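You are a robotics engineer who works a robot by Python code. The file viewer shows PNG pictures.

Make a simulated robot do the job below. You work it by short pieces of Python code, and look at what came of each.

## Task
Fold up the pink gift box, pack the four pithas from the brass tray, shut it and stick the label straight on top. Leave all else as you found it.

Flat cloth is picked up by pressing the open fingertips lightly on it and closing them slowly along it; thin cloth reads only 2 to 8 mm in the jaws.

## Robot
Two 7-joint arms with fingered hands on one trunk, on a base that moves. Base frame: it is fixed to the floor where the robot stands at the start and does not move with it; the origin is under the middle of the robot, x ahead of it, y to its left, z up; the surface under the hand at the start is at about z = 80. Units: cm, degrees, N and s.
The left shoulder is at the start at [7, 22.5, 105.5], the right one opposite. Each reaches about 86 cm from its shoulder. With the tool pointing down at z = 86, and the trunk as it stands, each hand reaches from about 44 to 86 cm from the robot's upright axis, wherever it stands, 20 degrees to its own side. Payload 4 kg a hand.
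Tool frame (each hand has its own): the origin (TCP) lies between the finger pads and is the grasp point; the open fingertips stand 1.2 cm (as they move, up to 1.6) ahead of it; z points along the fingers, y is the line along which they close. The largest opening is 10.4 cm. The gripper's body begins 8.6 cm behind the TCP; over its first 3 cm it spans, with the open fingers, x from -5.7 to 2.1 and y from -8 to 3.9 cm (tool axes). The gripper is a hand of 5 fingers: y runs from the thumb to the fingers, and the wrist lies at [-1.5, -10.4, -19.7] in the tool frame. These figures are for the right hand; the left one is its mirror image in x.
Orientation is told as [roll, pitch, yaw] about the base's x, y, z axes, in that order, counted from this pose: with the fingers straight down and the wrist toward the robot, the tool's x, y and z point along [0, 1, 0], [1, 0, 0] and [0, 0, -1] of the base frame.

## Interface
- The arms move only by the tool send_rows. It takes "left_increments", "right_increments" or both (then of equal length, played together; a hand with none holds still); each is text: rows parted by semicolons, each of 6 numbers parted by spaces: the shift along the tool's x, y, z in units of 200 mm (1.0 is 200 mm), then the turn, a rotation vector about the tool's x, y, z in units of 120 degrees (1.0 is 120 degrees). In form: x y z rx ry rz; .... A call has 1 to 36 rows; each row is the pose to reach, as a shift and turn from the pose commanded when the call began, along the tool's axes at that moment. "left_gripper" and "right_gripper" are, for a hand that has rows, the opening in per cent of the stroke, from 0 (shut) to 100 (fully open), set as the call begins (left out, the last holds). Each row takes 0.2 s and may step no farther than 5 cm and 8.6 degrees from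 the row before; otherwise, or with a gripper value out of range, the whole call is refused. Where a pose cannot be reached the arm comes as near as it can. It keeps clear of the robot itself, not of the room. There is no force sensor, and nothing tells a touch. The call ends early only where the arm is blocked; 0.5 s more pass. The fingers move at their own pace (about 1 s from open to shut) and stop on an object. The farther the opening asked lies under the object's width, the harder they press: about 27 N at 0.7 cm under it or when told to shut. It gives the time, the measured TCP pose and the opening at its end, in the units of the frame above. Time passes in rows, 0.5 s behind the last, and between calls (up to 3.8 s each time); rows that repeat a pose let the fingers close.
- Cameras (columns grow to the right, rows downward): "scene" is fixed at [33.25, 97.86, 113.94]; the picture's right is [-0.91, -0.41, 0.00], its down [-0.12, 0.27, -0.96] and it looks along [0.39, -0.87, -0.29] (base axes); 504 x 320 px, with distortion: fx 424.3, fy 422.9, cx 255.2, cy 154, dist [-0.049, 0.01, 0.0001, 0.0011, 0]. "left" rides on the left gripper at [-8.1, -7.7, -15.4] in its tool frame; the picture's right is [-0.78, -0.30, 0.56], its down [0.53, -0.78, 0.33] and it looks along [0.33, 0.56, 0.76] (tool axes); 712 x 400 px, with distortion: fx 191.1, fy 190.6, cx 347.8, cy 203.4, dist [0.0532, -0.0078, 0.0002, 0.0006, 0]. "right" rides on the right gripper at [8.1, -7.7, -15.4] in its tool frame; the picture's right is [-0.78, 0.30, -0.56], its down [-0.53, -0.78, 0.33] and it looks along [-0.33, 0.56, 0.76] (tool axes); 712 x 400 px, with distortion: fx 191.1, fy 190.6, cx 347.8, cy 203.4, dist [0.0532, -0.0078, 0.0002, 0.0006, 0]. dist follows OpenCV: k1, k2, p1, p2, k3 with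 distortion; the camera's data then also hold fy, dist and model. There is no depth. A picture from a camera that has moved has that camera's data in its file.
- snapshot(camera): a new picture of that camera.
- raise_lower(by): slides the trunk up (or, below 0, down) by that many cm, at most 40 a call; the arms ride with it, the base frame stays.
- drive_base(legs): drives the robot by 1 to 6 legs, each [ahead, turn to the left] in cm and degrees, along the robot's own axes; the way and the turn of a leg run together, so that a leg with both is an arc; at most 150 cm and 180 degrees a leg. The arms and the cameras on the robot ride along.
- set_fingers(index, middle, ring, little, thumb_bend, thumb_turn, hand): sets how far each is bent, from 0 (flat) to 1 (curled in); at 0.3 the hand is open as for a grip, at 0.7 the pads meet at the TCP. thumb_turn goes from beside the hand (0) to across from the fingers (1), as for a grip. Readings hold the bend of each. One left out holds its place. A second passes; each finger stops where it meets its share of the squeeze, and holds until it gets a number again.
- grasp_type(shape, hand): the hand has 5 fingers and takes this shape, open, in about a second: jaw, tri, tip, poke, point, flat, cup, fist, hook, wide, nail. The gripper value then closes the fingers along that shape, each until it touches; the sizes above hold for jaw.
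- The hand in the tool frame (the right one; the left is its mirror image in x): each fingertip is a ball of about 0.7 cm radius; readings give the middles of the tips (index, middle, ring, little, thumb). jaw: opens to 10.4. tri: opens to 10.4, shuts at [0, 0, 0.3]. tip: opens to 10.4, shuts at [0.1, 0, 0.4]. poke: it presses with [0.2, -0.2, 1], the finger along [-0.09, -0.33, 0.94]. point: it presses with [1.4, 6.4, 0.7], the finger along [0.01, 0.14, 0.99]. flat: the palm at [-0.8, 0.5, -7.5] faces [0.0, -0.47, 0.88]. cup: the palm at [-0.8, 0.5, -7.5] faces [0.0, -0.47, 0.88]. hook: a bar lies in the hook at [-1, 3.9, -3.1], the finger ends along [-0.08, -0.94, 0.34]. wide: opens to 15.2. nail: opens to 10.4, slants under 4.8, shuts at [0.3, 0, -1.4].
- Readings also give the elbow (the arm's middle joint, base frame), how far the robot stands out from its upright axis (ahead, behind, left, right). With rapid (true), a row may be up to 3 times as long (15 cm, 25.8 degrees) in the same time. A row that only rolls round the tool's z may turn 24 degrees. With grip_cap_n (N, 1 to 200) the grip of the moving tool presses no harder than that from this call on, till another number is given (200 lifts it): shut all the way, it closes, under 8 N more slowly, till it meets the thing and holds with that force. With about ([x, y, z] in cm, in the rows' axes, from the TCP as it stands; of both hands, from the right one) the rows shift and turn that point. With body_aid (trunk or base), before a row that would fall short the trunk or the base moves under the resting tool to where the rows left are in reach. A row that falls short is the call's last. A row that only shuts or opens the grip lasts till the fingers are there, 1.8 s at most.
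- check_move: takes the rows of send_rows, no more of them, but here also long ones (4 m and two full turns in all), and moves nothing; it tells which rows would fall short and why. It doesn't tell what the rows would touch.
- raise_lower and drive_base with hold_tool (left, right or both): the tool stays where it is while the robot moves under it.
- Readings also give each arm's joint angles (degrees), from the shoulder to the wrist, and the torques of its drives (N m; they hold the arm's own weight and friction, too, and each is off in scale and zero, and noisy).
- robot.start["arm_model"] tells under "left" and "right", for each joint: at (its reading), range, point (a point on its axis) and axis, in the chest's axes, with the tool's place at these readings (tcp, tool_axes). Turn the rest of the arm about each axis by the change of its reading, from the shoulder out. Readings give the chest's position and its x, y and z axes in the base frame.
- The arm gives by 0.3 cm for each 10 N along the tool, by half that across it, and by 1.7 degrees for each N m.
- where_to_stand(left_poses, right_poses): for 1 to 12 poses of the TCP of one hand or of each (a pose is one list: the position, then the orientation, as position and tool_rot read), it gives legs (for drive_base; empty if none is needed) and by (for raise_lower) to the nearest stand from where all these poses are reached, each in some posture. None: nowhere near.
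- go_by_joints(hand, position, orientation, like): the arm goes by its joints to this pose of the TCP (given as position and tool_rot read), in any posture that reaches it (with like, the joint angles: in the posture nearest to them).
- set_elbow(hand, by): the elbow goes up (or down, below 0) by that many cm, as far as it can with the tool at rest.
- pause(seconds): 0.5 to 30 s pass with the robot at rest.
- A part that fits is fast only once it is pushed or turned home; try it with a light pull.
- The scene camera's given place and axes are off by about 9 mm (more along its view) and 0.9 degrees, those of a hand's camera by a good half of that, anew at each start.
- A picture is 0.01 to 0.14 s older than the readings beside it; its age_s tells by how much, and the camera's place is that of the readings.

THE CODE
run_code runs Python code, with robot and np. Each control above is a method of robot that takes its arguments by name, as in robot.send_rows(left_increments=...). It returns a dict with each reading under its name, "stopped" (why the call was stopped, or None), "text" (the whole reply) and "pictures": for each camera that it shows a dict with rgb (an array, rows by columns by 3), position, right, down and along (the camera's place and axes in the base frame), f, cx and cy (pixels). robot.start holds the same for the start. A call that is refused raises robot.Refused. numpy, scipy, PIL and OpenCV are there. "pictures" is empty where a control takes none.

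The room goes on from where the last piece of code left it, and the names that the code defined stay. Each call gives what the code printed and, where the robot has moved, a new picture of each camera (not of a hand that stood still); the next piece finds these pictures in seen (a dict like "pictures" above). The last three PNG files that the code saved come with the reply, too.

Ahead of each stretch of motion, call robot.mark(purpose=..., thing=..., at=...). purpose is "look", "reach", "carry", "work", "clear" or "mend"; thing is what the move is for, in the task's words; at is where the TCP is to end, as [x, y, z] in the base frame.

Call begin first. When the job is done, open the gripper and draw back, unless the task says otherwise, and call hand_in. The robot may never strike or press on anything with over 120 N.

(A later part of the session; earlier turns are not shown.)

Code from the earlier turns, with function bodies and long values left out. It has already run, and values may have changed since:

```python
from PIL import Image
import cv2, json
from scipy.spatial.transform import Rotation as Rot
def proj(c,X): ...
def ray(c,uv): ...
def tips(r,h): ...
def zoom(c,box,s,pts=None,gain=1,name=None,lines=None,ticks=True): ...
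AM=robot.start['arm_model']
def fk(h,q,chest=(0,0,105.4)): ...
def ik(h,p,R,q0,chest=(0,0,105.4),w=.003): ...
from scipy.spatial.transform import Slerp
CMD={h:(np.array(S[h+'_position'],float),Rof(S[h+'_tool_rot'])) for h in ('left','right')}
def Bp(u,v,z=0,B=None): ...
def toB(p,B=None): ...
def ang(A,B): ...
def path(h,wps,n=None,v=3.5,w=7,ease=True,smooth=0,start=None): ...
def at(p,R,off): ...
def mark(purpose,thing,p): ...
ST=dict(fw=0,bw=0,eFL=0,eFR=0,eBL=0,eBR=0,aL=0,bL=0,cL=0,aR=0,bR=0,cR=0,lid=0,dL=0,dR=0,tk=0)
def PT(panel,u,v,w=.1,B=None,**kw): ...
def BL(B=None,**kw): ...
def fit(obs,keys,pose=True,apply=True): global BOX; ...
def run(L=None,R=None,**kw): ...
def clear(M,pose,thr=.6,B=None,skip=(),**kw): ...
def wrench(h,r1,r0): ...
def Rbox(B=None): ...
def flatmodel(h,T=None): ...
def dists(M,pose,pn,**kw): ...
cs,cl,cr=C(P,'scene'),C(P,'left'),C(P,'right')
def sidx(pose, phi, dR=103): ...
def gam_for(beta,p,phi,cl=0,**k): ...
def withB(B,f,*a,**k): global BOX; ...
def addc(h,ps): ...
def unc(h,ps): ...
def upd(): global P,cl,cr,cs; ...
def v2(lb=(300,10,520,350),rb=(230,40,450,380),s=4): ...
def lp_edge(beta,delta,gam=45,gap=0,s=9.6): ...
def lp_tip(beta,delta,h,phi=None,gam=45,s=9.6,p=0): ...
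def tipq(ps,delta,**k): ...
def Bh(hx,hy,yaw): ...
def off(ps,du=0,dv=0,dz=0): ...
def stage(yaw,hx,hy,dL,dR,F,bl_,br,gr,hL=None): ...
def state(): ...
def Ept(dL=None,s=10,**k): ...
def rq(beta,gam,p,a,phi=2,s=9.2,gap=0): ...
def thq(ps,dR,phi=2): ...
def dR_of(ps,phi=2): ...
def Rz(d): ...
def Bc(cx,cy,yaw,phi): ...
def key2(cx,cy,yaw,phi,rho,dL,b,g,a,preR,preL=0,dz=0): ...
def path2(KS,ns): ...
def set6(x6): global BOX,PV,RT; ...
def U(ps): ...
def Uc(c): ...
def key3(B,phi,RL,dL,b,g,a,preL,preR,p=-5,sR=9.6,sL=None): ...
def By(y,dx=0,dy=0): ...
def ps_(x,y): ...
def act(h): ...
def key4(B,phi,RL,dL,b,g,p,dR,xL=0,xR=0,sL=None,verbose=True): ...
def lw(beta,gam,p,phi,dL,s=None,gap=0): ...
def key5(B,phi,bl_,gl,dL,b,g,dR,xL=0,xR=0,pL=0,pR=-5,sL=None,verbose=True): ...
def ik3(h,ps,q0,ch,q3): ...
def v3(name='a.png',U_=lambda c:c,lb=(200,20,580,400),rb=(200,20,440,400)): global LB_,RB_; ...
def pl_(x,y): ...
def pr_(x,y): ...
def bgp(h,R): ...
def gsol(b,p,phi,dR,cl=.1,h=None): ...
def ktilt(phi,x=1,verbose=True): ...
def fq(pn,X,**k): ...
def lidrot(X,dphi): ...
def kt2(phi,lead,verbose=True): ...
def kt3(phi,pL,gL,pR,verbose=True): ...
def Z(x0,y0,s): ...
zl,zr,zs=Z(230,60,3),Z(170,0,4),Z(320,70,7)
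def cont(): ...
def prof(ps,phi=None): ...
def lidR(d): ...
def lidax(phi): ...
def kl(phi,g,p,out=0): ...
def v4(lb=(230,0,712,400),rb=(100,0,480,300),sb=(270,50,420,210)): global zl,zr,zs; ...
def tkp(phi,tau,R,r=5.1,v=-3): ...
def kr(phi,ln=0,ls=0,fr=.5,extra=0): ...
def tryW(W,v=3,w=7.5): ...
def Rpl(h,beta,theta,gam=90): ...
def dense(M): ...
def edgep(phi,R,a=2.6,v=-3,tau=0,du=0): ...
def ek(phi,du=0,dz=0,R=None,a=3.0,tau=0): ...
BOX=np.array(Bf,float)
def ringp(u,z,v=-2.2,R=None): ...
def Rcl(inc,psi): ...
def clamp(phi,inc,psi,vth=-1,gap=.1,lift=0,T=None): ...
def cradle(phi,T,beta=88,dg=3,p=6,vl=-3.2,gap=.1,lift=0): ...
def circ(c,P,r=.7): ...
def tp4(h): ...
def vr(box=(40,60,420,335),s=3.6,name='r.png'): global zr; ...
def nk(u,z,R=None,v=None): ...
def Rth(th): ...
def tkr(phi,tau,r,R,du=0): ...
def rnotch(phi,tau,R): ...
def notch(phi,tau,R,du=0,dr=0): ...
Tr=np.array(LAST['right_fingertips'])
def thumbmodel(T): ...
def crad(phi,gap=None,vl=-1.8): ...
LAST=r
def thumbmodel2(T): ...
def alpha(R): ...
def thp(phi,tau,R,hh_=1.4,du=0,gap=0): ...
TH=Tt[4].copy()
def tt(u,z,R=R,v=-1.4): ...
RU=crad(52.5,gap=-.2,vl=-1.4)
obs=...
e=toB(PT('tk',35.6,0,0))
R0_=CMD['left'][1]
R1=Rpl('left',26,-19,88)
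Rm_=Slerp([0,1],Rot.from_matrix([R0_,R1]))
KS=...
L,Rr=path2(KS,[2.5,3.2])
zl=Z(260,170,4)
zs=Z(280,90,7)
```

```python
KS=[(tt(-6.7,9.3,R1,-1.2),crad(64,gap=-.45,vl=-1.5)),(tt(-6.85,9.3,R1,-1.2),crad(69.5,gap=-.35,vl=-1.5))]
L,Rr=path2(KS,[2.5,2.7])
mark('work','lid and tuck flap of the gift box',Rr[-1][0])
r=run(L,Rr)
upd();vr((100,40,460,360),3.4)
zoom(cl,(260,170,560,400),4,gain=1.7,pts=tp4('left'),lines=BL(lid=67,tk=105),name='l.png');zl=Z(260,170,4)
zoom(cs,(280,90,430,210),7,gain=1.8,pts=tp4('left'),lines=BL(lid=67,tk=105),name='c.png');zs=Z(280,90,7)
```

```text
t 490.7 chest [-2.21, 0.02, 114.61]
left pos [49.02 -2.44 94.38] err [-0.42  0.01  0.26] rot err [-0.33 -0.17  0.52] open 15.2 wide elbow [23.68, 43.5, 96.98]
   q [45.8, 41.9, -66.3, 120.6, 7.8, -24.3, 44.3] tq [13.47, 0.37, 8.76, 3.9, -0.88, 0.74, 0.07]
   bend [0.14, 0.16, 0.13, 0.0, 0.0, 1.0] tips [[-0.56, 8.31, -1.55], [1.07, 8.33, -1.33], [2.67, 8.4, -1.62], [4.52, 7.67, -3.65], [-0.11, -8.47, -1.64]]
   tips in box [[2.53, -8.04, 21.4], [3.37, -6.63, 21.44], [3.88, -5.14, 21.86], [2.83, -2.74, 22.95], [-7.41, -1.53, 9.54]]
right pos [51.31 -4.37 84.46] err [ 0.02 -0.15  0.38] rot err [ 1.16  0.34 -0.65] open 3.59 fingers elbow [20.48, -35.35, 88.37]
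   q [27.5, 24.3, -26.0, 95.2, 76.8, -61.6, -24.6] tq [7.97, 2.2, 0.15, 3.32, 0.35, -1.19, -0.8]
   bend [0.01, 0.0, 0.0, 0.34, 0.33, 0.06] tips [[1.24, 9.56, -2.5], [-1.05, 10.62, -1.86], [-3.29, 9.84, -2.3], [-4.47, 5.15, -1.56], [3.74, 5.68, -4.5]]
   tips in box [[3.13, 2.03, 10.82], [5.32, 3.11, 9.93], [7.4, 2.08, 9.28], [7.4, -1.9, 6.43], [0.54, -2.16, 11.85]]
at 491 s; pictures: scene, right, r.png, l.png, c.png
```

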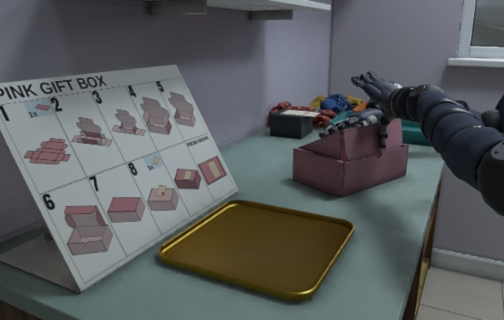

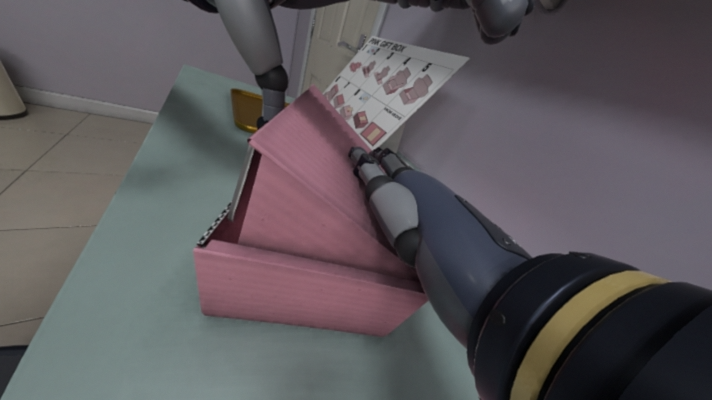

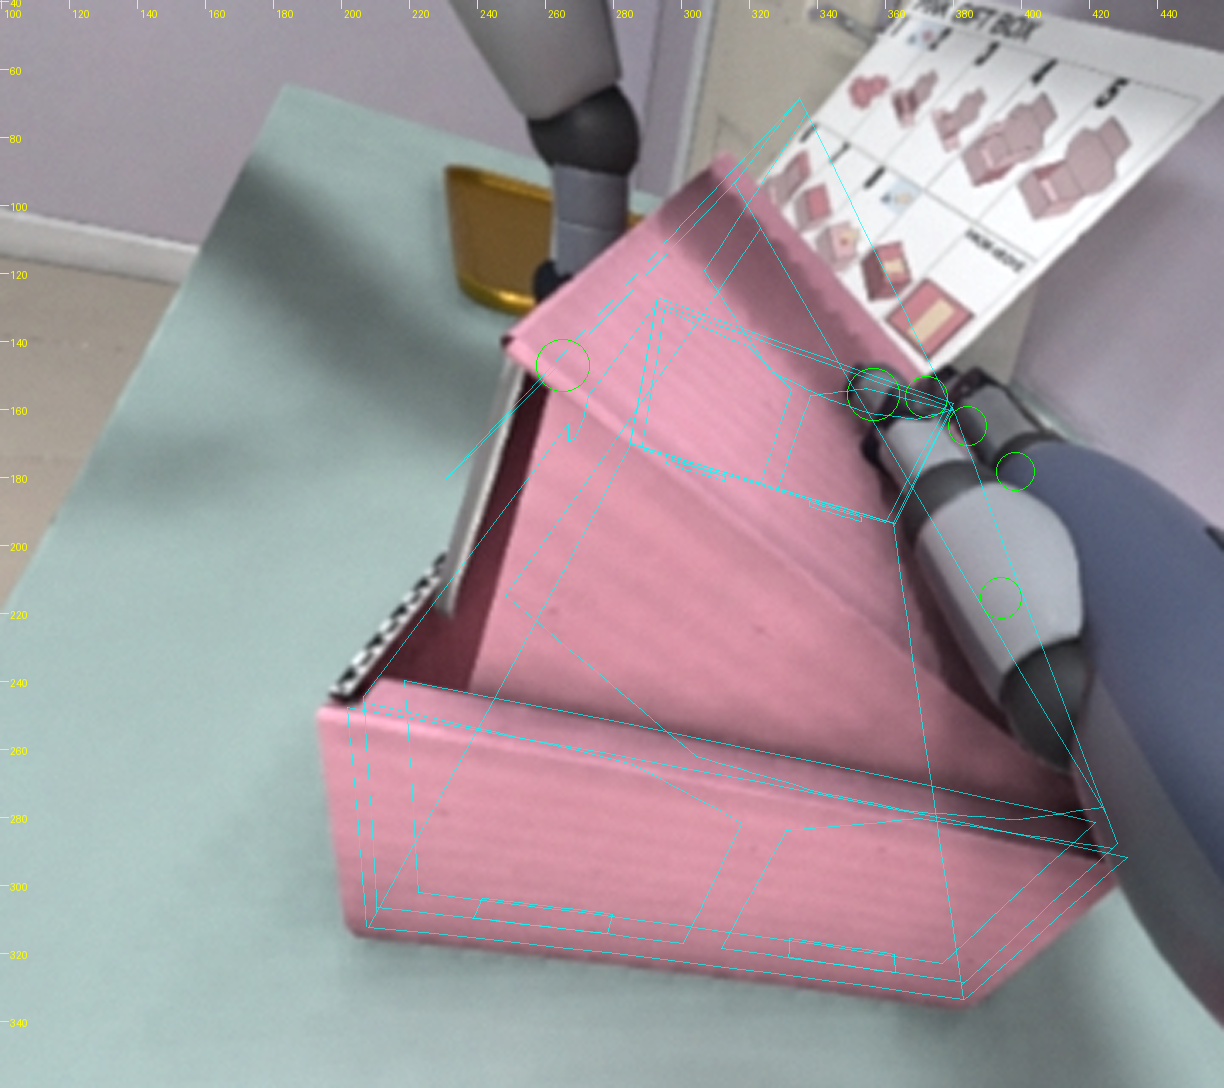

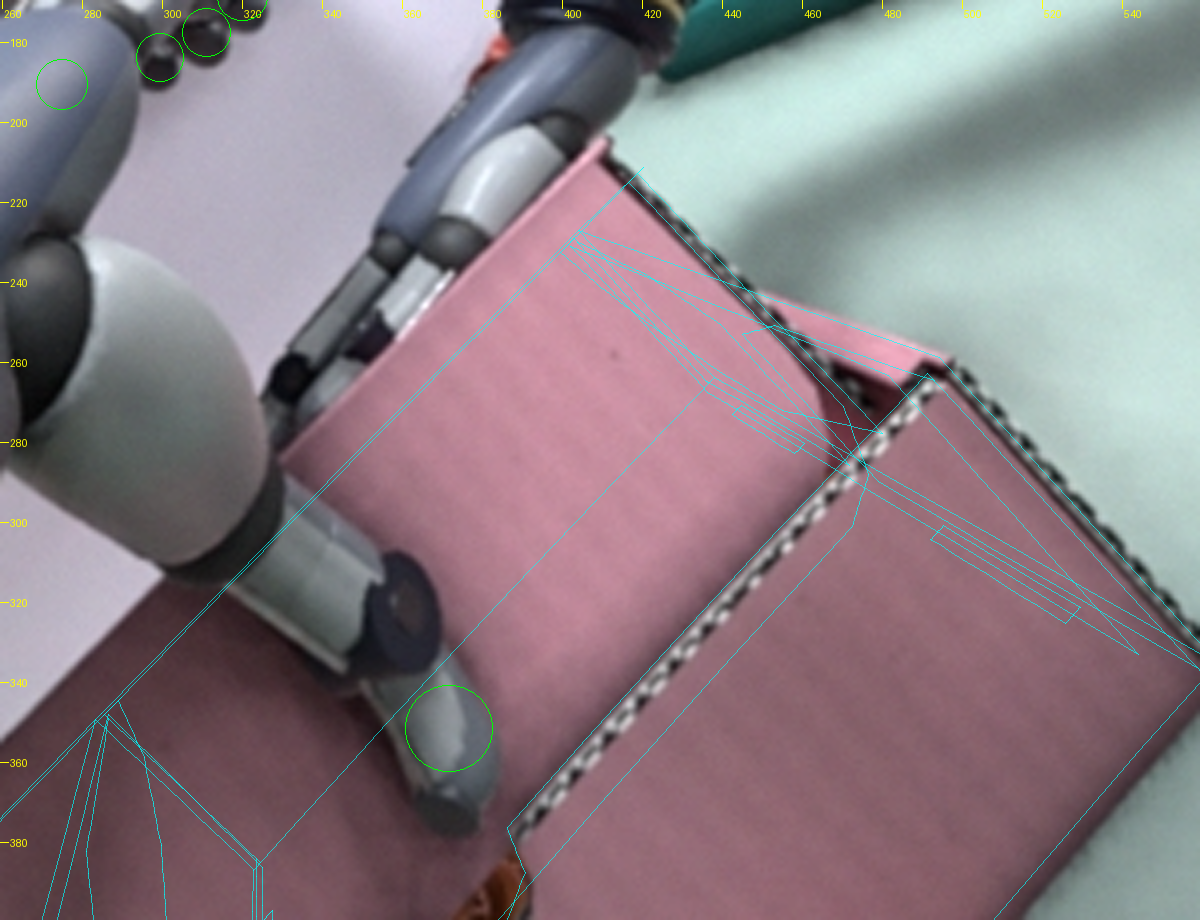

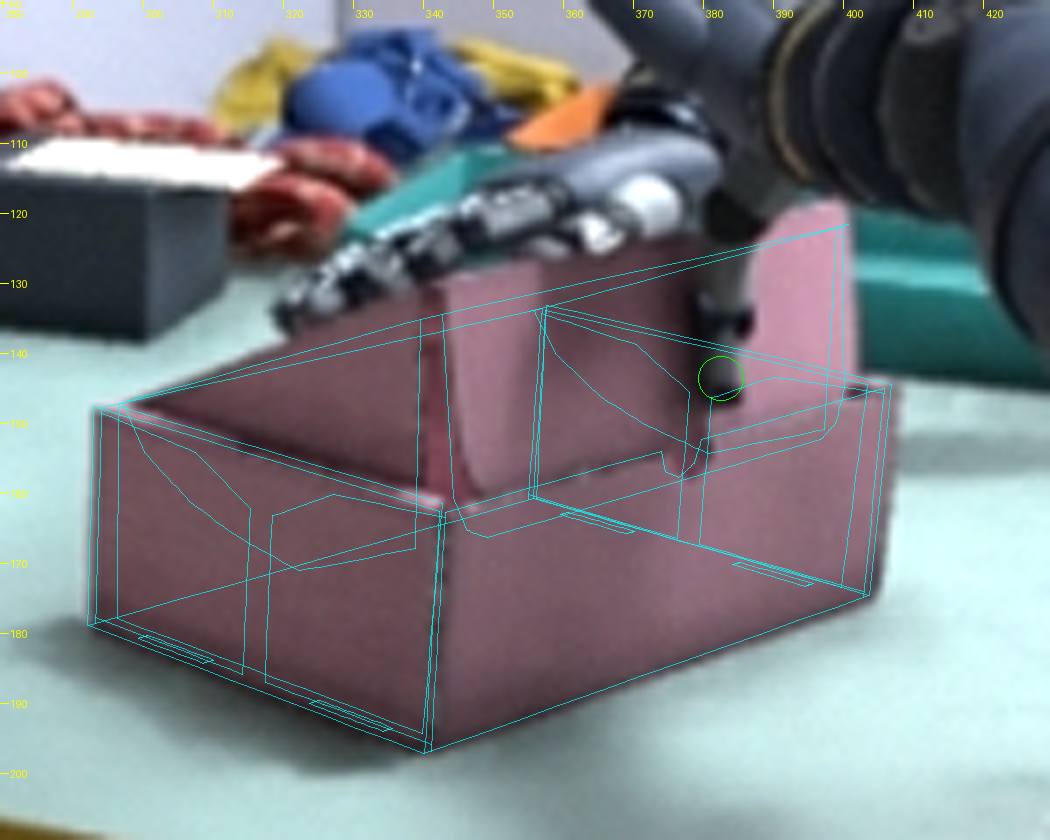

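```python
KS=[(tt(-7.1,8.85,R1,-1.2),crad(75,gap=-.2,vl=-1.5)),(tt(-7.9,9.1,R1,-1.2),crad(78,gap=-.1,vl=-1.5)),(tt(-8.6,11.8,R1,-1.0),crad(81,gap=0,vl=-1.5))]
L,Rr=path2(KS,[2.5,1.5,2.5])
mark('work','lid of the gift box',Rr[-1][0])
r=run(L,Rr)
upd();vr((100,40,460,360),3.4)
zoom(cl,(260,170,560,400),4,gain=1.7,pts=tp4('left'),lines=BL(lid=78,tk=97),name='l.png');zl=Z(260,170,4)
zoom(cs,(280,90,430,210),7,gain=1.8,pts=tp4('left'),lines=BL(lid=78,tk=97),name='c.png');zs=Z(280,90,7)
```

```text
t 492.6 chest [-2.01, -0.02, 114.56]
left pos [47.69 -1.48 96.77] err [-0.27  0.01  0.15] rot err [ 0.12 -0.14  0.03] open 15.15 wide elbow [24.01, 44.49, 98.99]
   q [49.1, 45.1, -66.4, 125.4, 11.9, -26.8, 44.1] tq [12.14, 1.96, 6.67, 4.27, -0.32, 0.71, 0.2]
   bend [0.14, 0.16, 0.13, 0.0, 0.0, 1.0] tips [[-0.56, 8.31, -1.55], [1.07, 8.33, -1.33], [2.67, 8.4, -1.62], [4.52, 7.67, -3.65], [0.04, -8.29, -1.52]]
   tips in box [[0.91, -7.86, 23.75], [1.77, -6.46, 23.8], [2.29, -4.98, 24.23], [1.26, -2.57, 25.34], [-8.76, -1.14, 12.04]]
right pos [52.26 -4.86 83.29] err [ 0.05 -0.11  0.21] rot err [ 0.45  0.48 -0.33] open 3.72 fingers elbow [19.67, -35.85, 87.76]
   q [25.7, 25.5, -27.6, 98.4, 70.9, -56.8, -31.7] tq [10.21, 3.61, 3.03, 4.04, 0.38, 0.48, -0.48]
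   bend [0.01, 0.0, 0.0, 0.37, 0.33, 0.06] tips [[1.24, 9.56, -2.5], [-1.05, 10.62, -1.86], [-3.29, 9.84, -2.3], [-4.4, 5.08, -1.6], [3.89, 5.48, -4.31]]
   tips in box [[2.63, 2.05, 9.75], [4.95, 3.18, 9.37], [7.14, 2.18, 9.2], [7.77, -1.88, 6.46], [-0.21, -2.28, 9.97]]
at 493 s; pictures: scene, right, left, r.png, l.png, c.png
```

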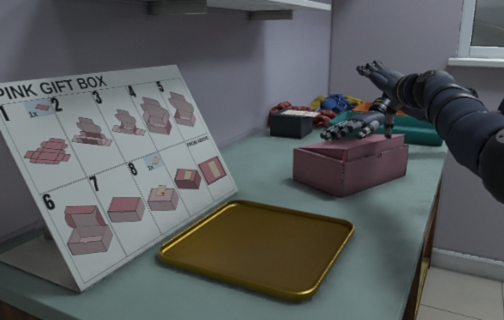

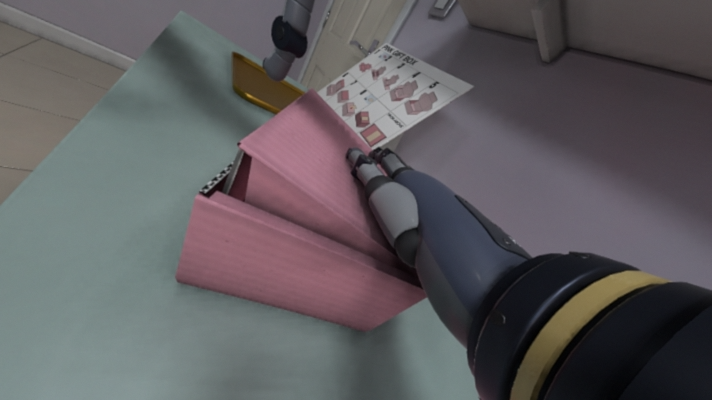

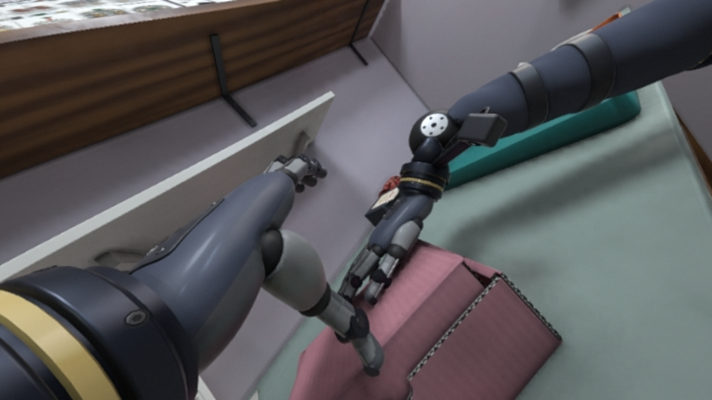

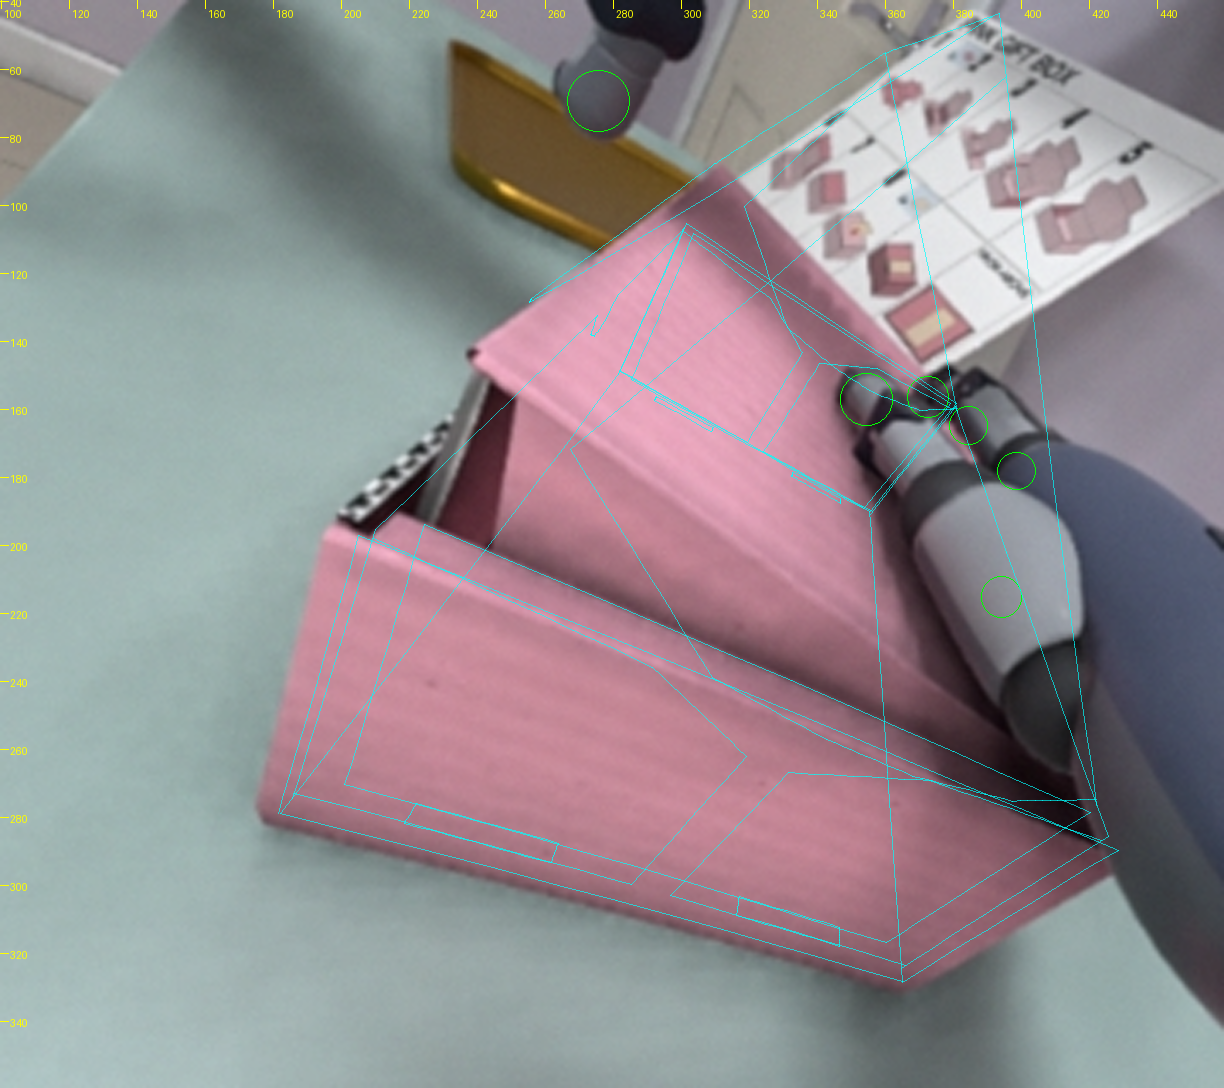

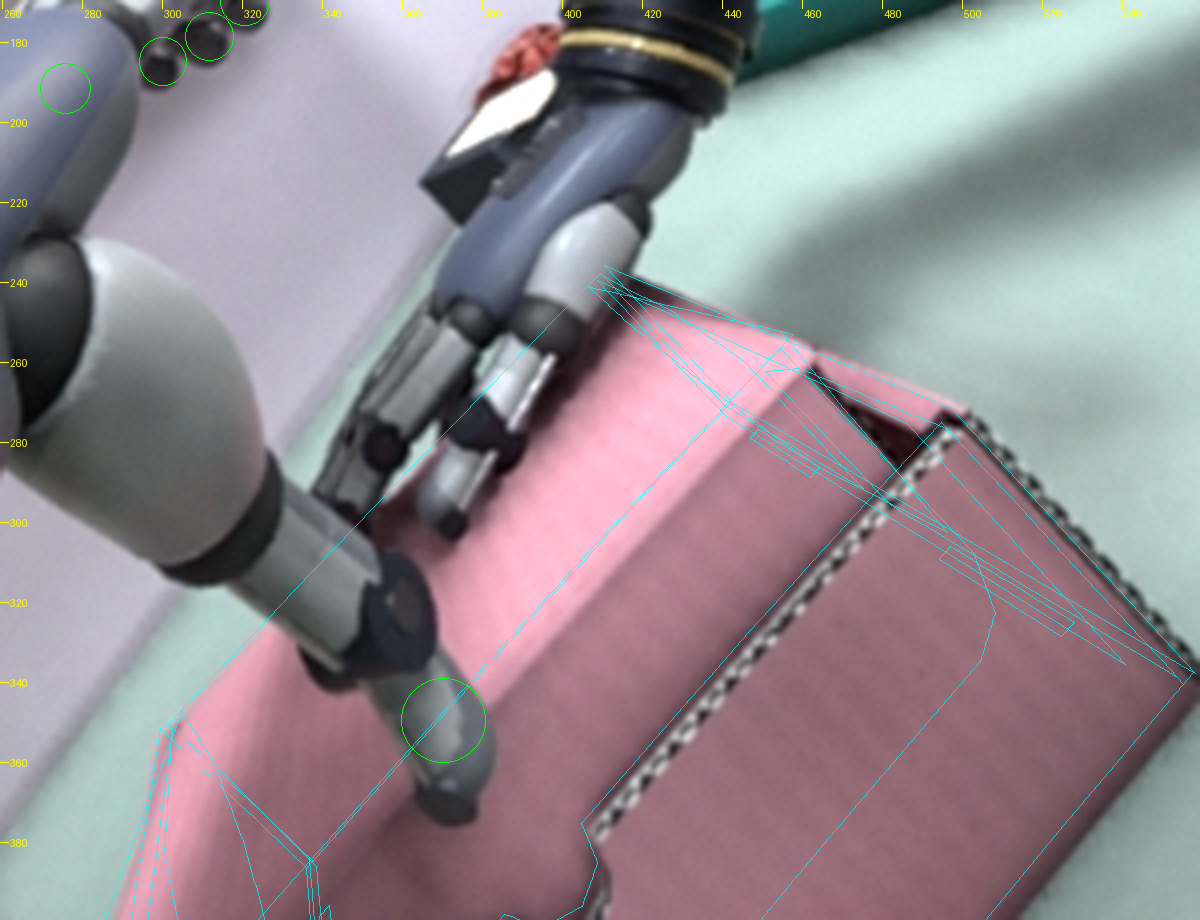

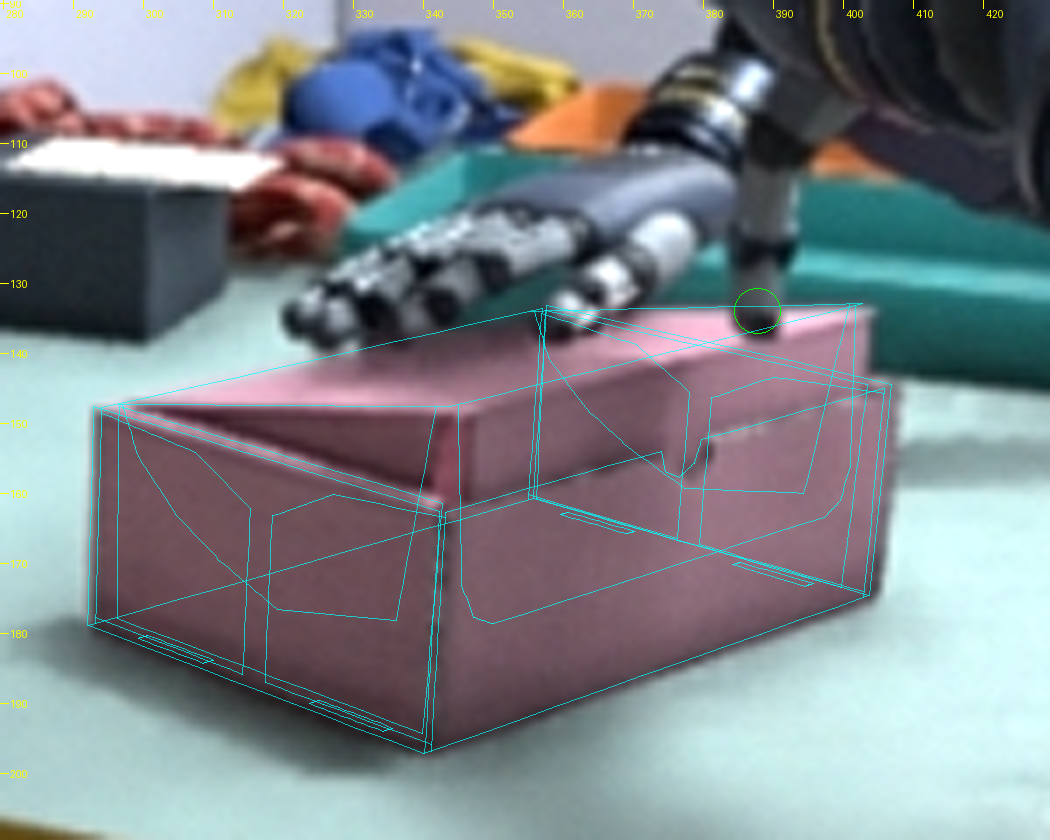

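```python
BOX[:2]+=Rbox()[:2,0]*-.3
L=path('left',[tt(-7.0,12.3,R1,-.6),tt(-5.0,11.7,R1,-.2),tt(-5.0,9.3,R1,0)],n=8,smooth=.3)
r0=LAST
mark('work','lid of the gift box',L[-1][0])
r=run(L)
print(wrench('left',r,r0))
upd();ST.update(lid=85,tk=93);vr((100,40,460,360),3.4)
zoom(cs,(280,90,430,210),7,gain=1.8,pts=tp4('left'),lines=BL(),name='c.png');zs=Z(280,90,7)
```

```text
t 494.6 chest [-2.03, -0.03, 114.56]
left pos [51.02 -2.01 94.21] err [-0.34  0.07  0.09] rot err [ 0.13  0.03 -0.01] open 15.2 wide elbow [24.96, 43.13, 98.18]
   q [49.3, 41.8, -67.7, 116.7, 12.4, -21.4, 42.0] tq [11.31, 1.41, 6.65, 3.74, -0.39, 0.41, 0.14]
   bend [0.14, 0.16, 0.13, 0.0, 0.0, 1.0] tips [[-0.56, 8.31, -1.55], [1.07, 8.33, -1.33], [2.67, 8.4, -1.62], [4.52, 7.67, -3.65], [0.04, -8.29, -1.52]]
   tips in box [[4.44, -6.83, 21.19], [5.3, -5.43, 21.23], [5.83, -3.95, 21.66], [4.8, -1.54, 22.76], [-5.26, -0.12, 9.49]]
[-0.48 -2.94 -3.01 -0.84 -0.76  1.39]
at 495 s; pictures: scene, left, r.png, c.png
```

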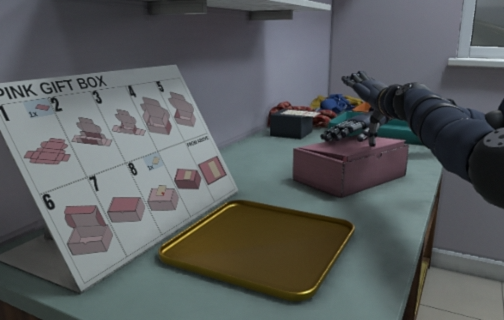

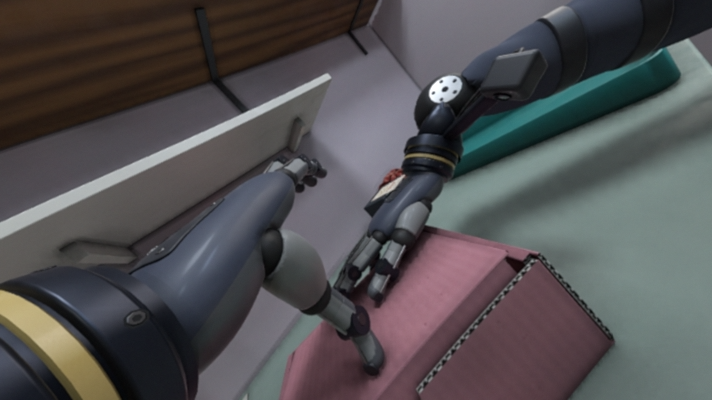

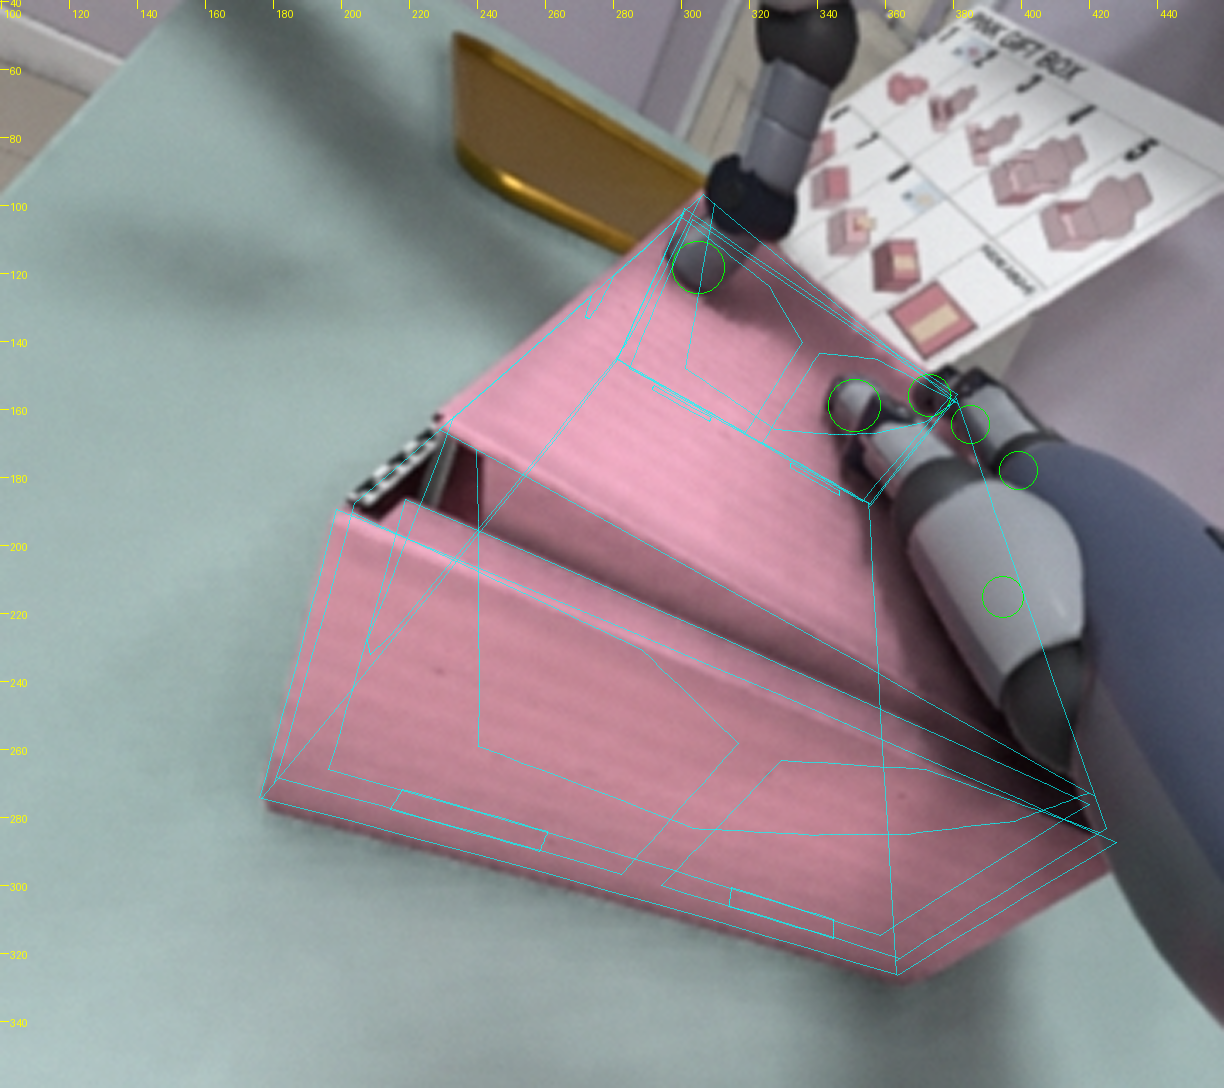

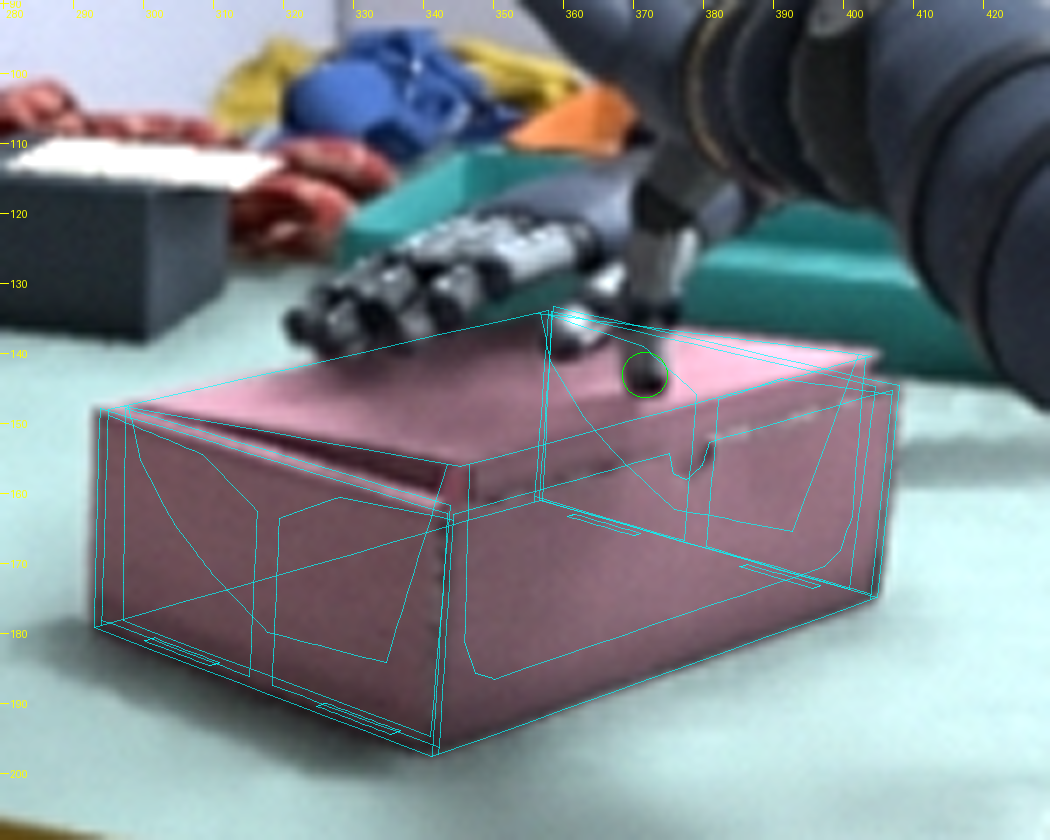

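```python
zoom(cs,(130,150,245,225),10,gain=1.4,name='c.png')
zoom(cr,(325,95,395,152),14,gain=1.4,name='r.png')
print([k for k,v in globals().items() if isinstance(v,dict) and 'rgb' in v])
import os;print(sorted(os.listdir('.'))[:80])
```

```text
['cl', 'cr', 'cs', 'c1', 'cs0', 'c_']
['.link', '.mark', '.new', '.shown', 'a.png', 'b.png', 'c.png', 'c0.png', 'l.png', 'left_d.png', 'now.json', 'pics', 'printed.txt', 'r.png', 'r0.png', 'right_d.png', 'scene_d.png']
at 495 s; pictures: c.png, r.png
```

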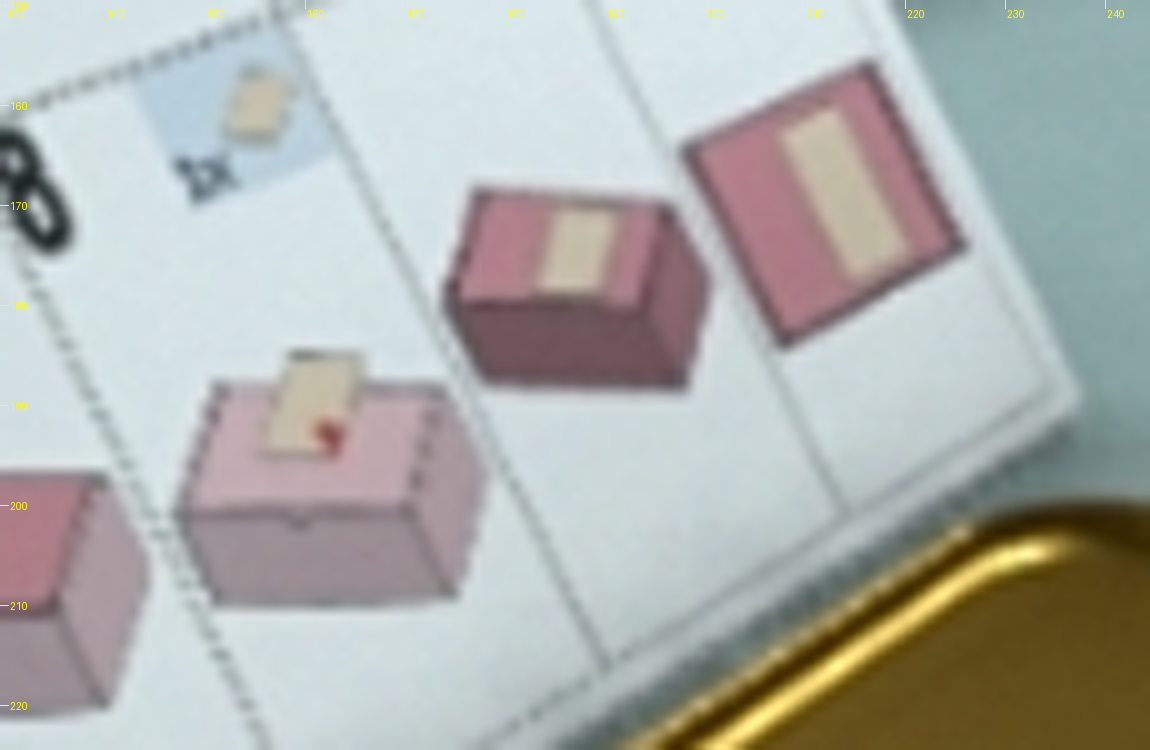

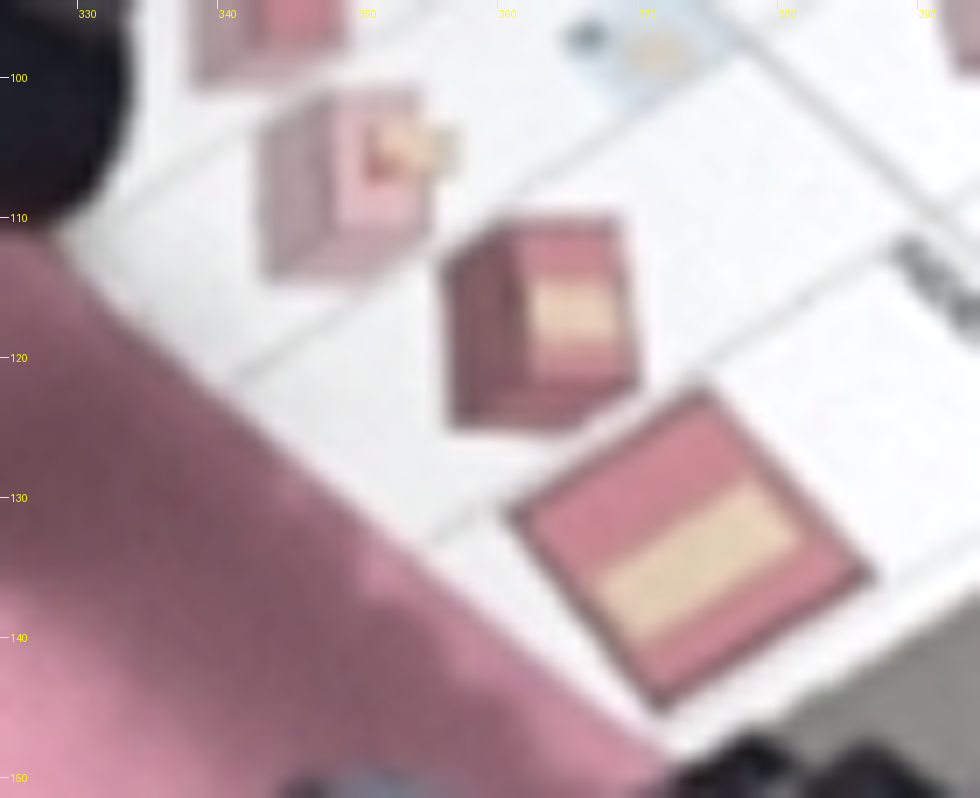

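```python
def avg(cam,n=6):
    ims=[robot.snapshot(camera=cam)['pictures'][cam] for _ in range(n)];c=dict(ims[-1]);c['rgb']=np.mean([i['rgb'].astype(float) for i in ims],0);return c
sa,ra=avg('scene'),avg('right')
def rect(c,corners,W=696,H=438,m=90):
    # corners: TL,TR,BR,BL in pixels; homography on undistorted rays
    def nrm(p): d=ray(c,p);return np.array([d@c['right'],d@c['down']])/(d@c['along'])
    src=np.array([[m,m],[m+W,m],[m+W,m+H],[m,m+H]],np.float32);dst=np.array([nrm(p) for p in corners],np.float32)
    Hm=cv2.getPerspectiveTransform(src,dst);gx,gy=np.meshgrid(np.arange(W+2*m),np.arange(H+2*m))
    q=np.stack([gx,gy,np.ones_like(gx)],-1)@Hm.T;q=q[...,:2]/q[...,2:]
    P=c['position']+30*(c['along']+q[...,:1]*np.array(c['right'])+q[...,1:]*np.array(c['down']))
    uv=proj(c,P.reshape(-1,3)).reshape(gx.shape+(2,)).astype(np.float32)
    return cv2.remap(c['rgb'].astype(np.float32),uv[...,0],uv[...,1],cv2.INTER_CUBIC)
z1,z2=Z(130,150,10),Z(325,95,14)
A_=rect(sa,[z1(680,147),z1(873,58),z1(968,244),z1(784,352)]);B_=rect(ra,[z2(703,378),z2(878,577),z2(660,716),z2(500,513)])
Image.fromarray(np.clip(np.hstack([A_,B_])*1.3,0,255).astype(np.uint8)).save('a.png')
for I in (A_,B_):
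    g=I[90+130:90+310,:,1].mean(0);print('across',np.round(g[::15]).astype(int).tolist())
    g=I[:,90+370:90+470,1].mean(1);print('along',np.round(g[::10]).astype(int).tolist())
```

```text
across [122, 138, 142, 139, 130, 111, 88, 74, 74, 82, 88, 90, 90, 89, 89, 89, 89, 89, 89, 89, 89, 89, 89, 91, 97, 107, 120, 129, 132, 133, 133, 133, 133, 133, 133, 133, 133, 131, 125, 115, 104, 96, 91, 90, 90, 91, 90, 87, 80, 72, 71, 81, 101, 123, 140, 150, 155, 159, 161]
along [164, 165, 165, 165, 166, 166, 165, 157, 137, 112, 95, 90, 89, 90, 99, 116, 131, 137, 137, 137, 135, 135, 134, 134, 134, 134, 134, 134, 133, 133, 133, 133, 133, 132, 132, 132, 131, 131, 132, 132, 131, 131, 131, 131, 132, 131, 128, 121, 110, 99, 85, 71, 68, 88, 123, 150, 159, 158, 156, 155, 155, 154]
across [108, 123, 136, 144, 144, 136, 121, 104, 91, 85, 86, 90, 94, 95, 96, 95, 95, 95, 95, 95, 95, 95, 95, 97, 100, 107, 116, 126, 134, 139, 141, 141, 141, 141, 141, 141, 141, 140, 137, 130, 120, 110, 102, 98, 97, 97, 97, 95, 90, 82, 77, 82, 100, 123, 143, 156, 162, 166, 169]
along [174, 174, 174, 174, 175, 175, 171, 162, 145, 124, 106, 97, 97, 103, 114, 126, 135, 141, 143, 143, 143, 143, 142, 142, 142, 142, 142, 142, 142, 141, 141, 141, 141, 141, 140, 140, 140, 140, 140, 139, 140, 140, 140, 141, 141, 139, 135, 127, 115, 102, 90, 83, 89, 107, 131, 152, 164, 169, 169, 168, 164, 157]
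at 495 s; pictures: a.png
```

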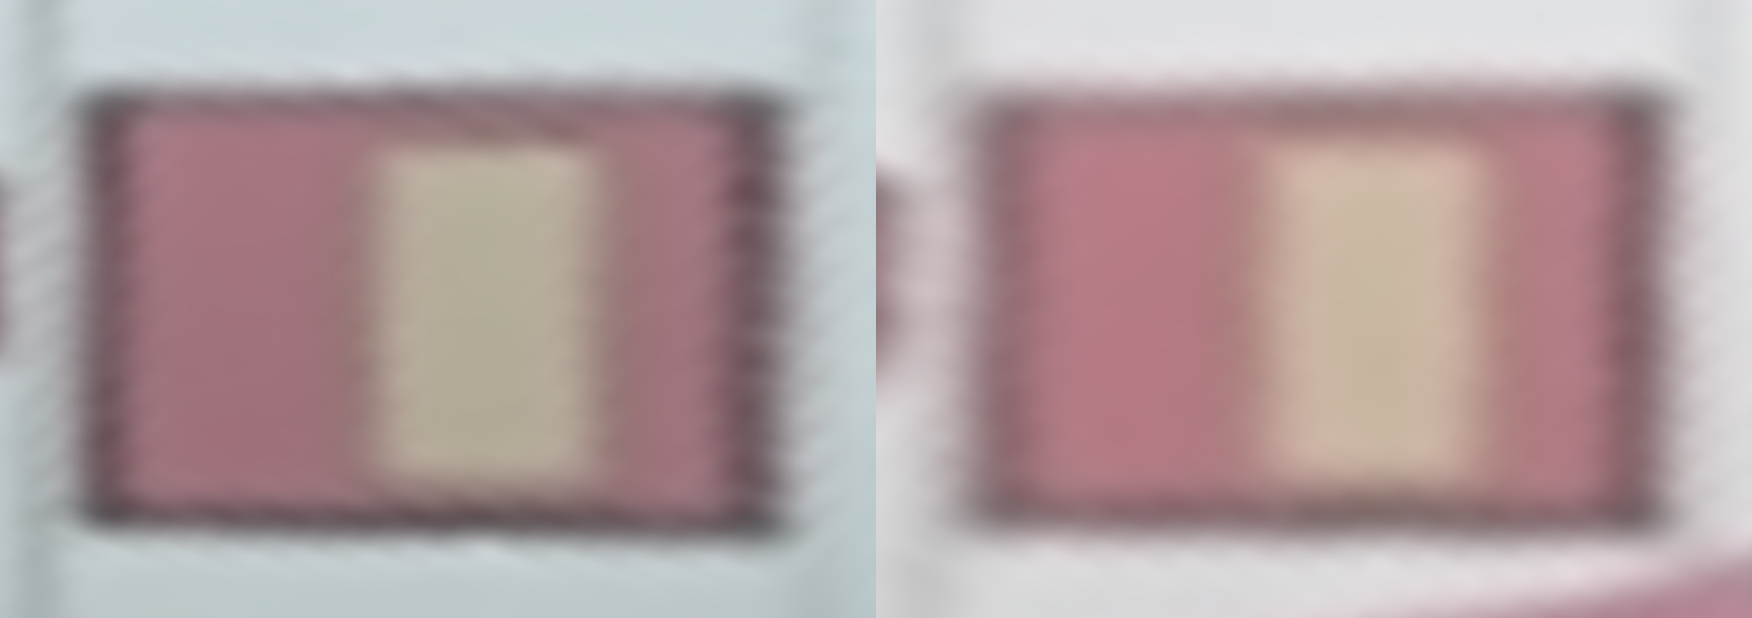

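```python
def Rsup(yaw,pitch,flip=True):
    y_,p_=np.radians([yaw,pitch]);z=np.array([np.cos(y_)*np.cos(p_),np.sin(y_)*np.cos(p_),-np.sin(p_)]);up=np.array([np.cos(y_)*np.sin(p_),np.sin(y_)*np.sin(p_),np.cos(p_)])
    y=-up if flip else up;return np.c_[np.cross(y,z),y,z]
qr=np.array(LAST['right_joint angles']);ch=np.array(LAST['chest position'])
rng=np.random.default_rng(0);rg=np.array(AM['right']['range']);print(rg.tolist())
def sols(p,R,n=25):
    out=[]
    for i in range(n):
        q0_=qr if i==0 else rg[:,0]+(rg[:,1]-rg[:,0])*rng.uniform(.15,.85,7)
        q,e=ik('right',p,R,q0_,ch)
        if e<.1:
            m=min((q-rg[:,0]).min(),(rg[:,1]-q).min());J=fk('right',q,ch)[2]
            out.append((round(m),q.round().astype(int).tolist(),np.round(J[3]).tolist()))
    out.sort(key=lambda x:-x[0]);seen_=set();o2=[]
    for o in out:
        k=(np.sign(o[1][5]),np.sign(o[1][6]))
        if k not in seen_: seen_.add(k);o2.append(o)
    return o2
for nm,p,R in (('pick sup',[72.8,-35,87.3],Rsup(0,0)),('place sup',Bp(-4.5,-2,10.3),Rsup(-26.7,13)),('pick thumb under',[72.8,-35,87.3],Rsup(-5,32,False)),('place thumb under',Bp(-4.5,-2,10.3),Rsup(-31,28,False))):
    print(nm,'turn',round(ang(CMD['right'][1],R)));[print('   ',o) for o in sols(np.array(p,float),R)]
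```

```text
[[-66.0, 170.0], [-23.0, 147.0], [-147.0, 147.0], [2.0, 144.0], [-164.0, 164.0], [-115.0, 115.0], [-172.0, 172.0]]
pick sup turn 153
    (43, [79, 49, -104, 78, 33, -30, -110], [27.0, -46.0, 110.0])
    (18, [63, 49, -78, 78, -146, 36, 53], [26.0, -46.0, 105.0])
    (6, [95, -17, 132, 78, 148, 43, -108], [37.0, -14.0, 116.0])
    (4, [50, -19, 55, 78, -9, -61, 128], [30.0, -13.0, 95.0])
place sup turn 132
    (13, [88, -3, -105, 100, -125, 102, 131], [38.0, -19.0, 113.0])
    (7, [114, -16, -128, 100, 80, -74, -37], [34.0, -12.0, 126.0])
pick thumb under turn 75
    (59, [31, 36, -33, 74, -67, -21, 111], [20.0, -41.0, 92.0])
    (52, [26, 29, -20, 74, 112, 14, -79], [20.0, -38.0, 89.0])
    (38, [24, 15, 1, 74, 19, -3, -5], [20.0, -31.0, 86.0])
    (21, [28, -2, 26, 74, -112, 20, 101], [22.0, -22.0, 86.0])
place thumb under turn 99
    (15, [19, -8, -66, 91, -87, -98, 73], [16.0, -16.0, 84.0])
    (11, [11, -12, -59, 91, 84, 89, -106], [12.0, -14.0, 83.0])
at 495 s; pictures: none, as the robot has not moved
```

```python
TT=[[(33,-38,85.4),(64,-38,85.4),(64,-55,85.4)],[(33,-38,79.92),(64,-38,79.92),(64,-38,85.4)]]
LB=[[(71.5,-31.5,87.3),(83.2,-31.6,87.3),(83.7,-39.6,87.3),(71.9,-39.5,87.3),(71.5,-31.5,87.3)],[(75.3,-29.7,79.92),(75.3,-29.7,87),(86,-29.7,87),(86,-29.7,79.92),(75.3,-29.7,79.92),(75.3,-41,79.92),(75.3,-41,87),(75.3,-29.7,87)]]
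zoom(sa,(255,85,460,165),7,gain=1.5,lines=TT+LB,name='c.png')
la=avg('left',4);zoom(la,(340,20,712,260),4,gain=1.4,lines=TT+LB,name='l.png')
```

```text
at 495 s; pictures: c.png, l.png
```

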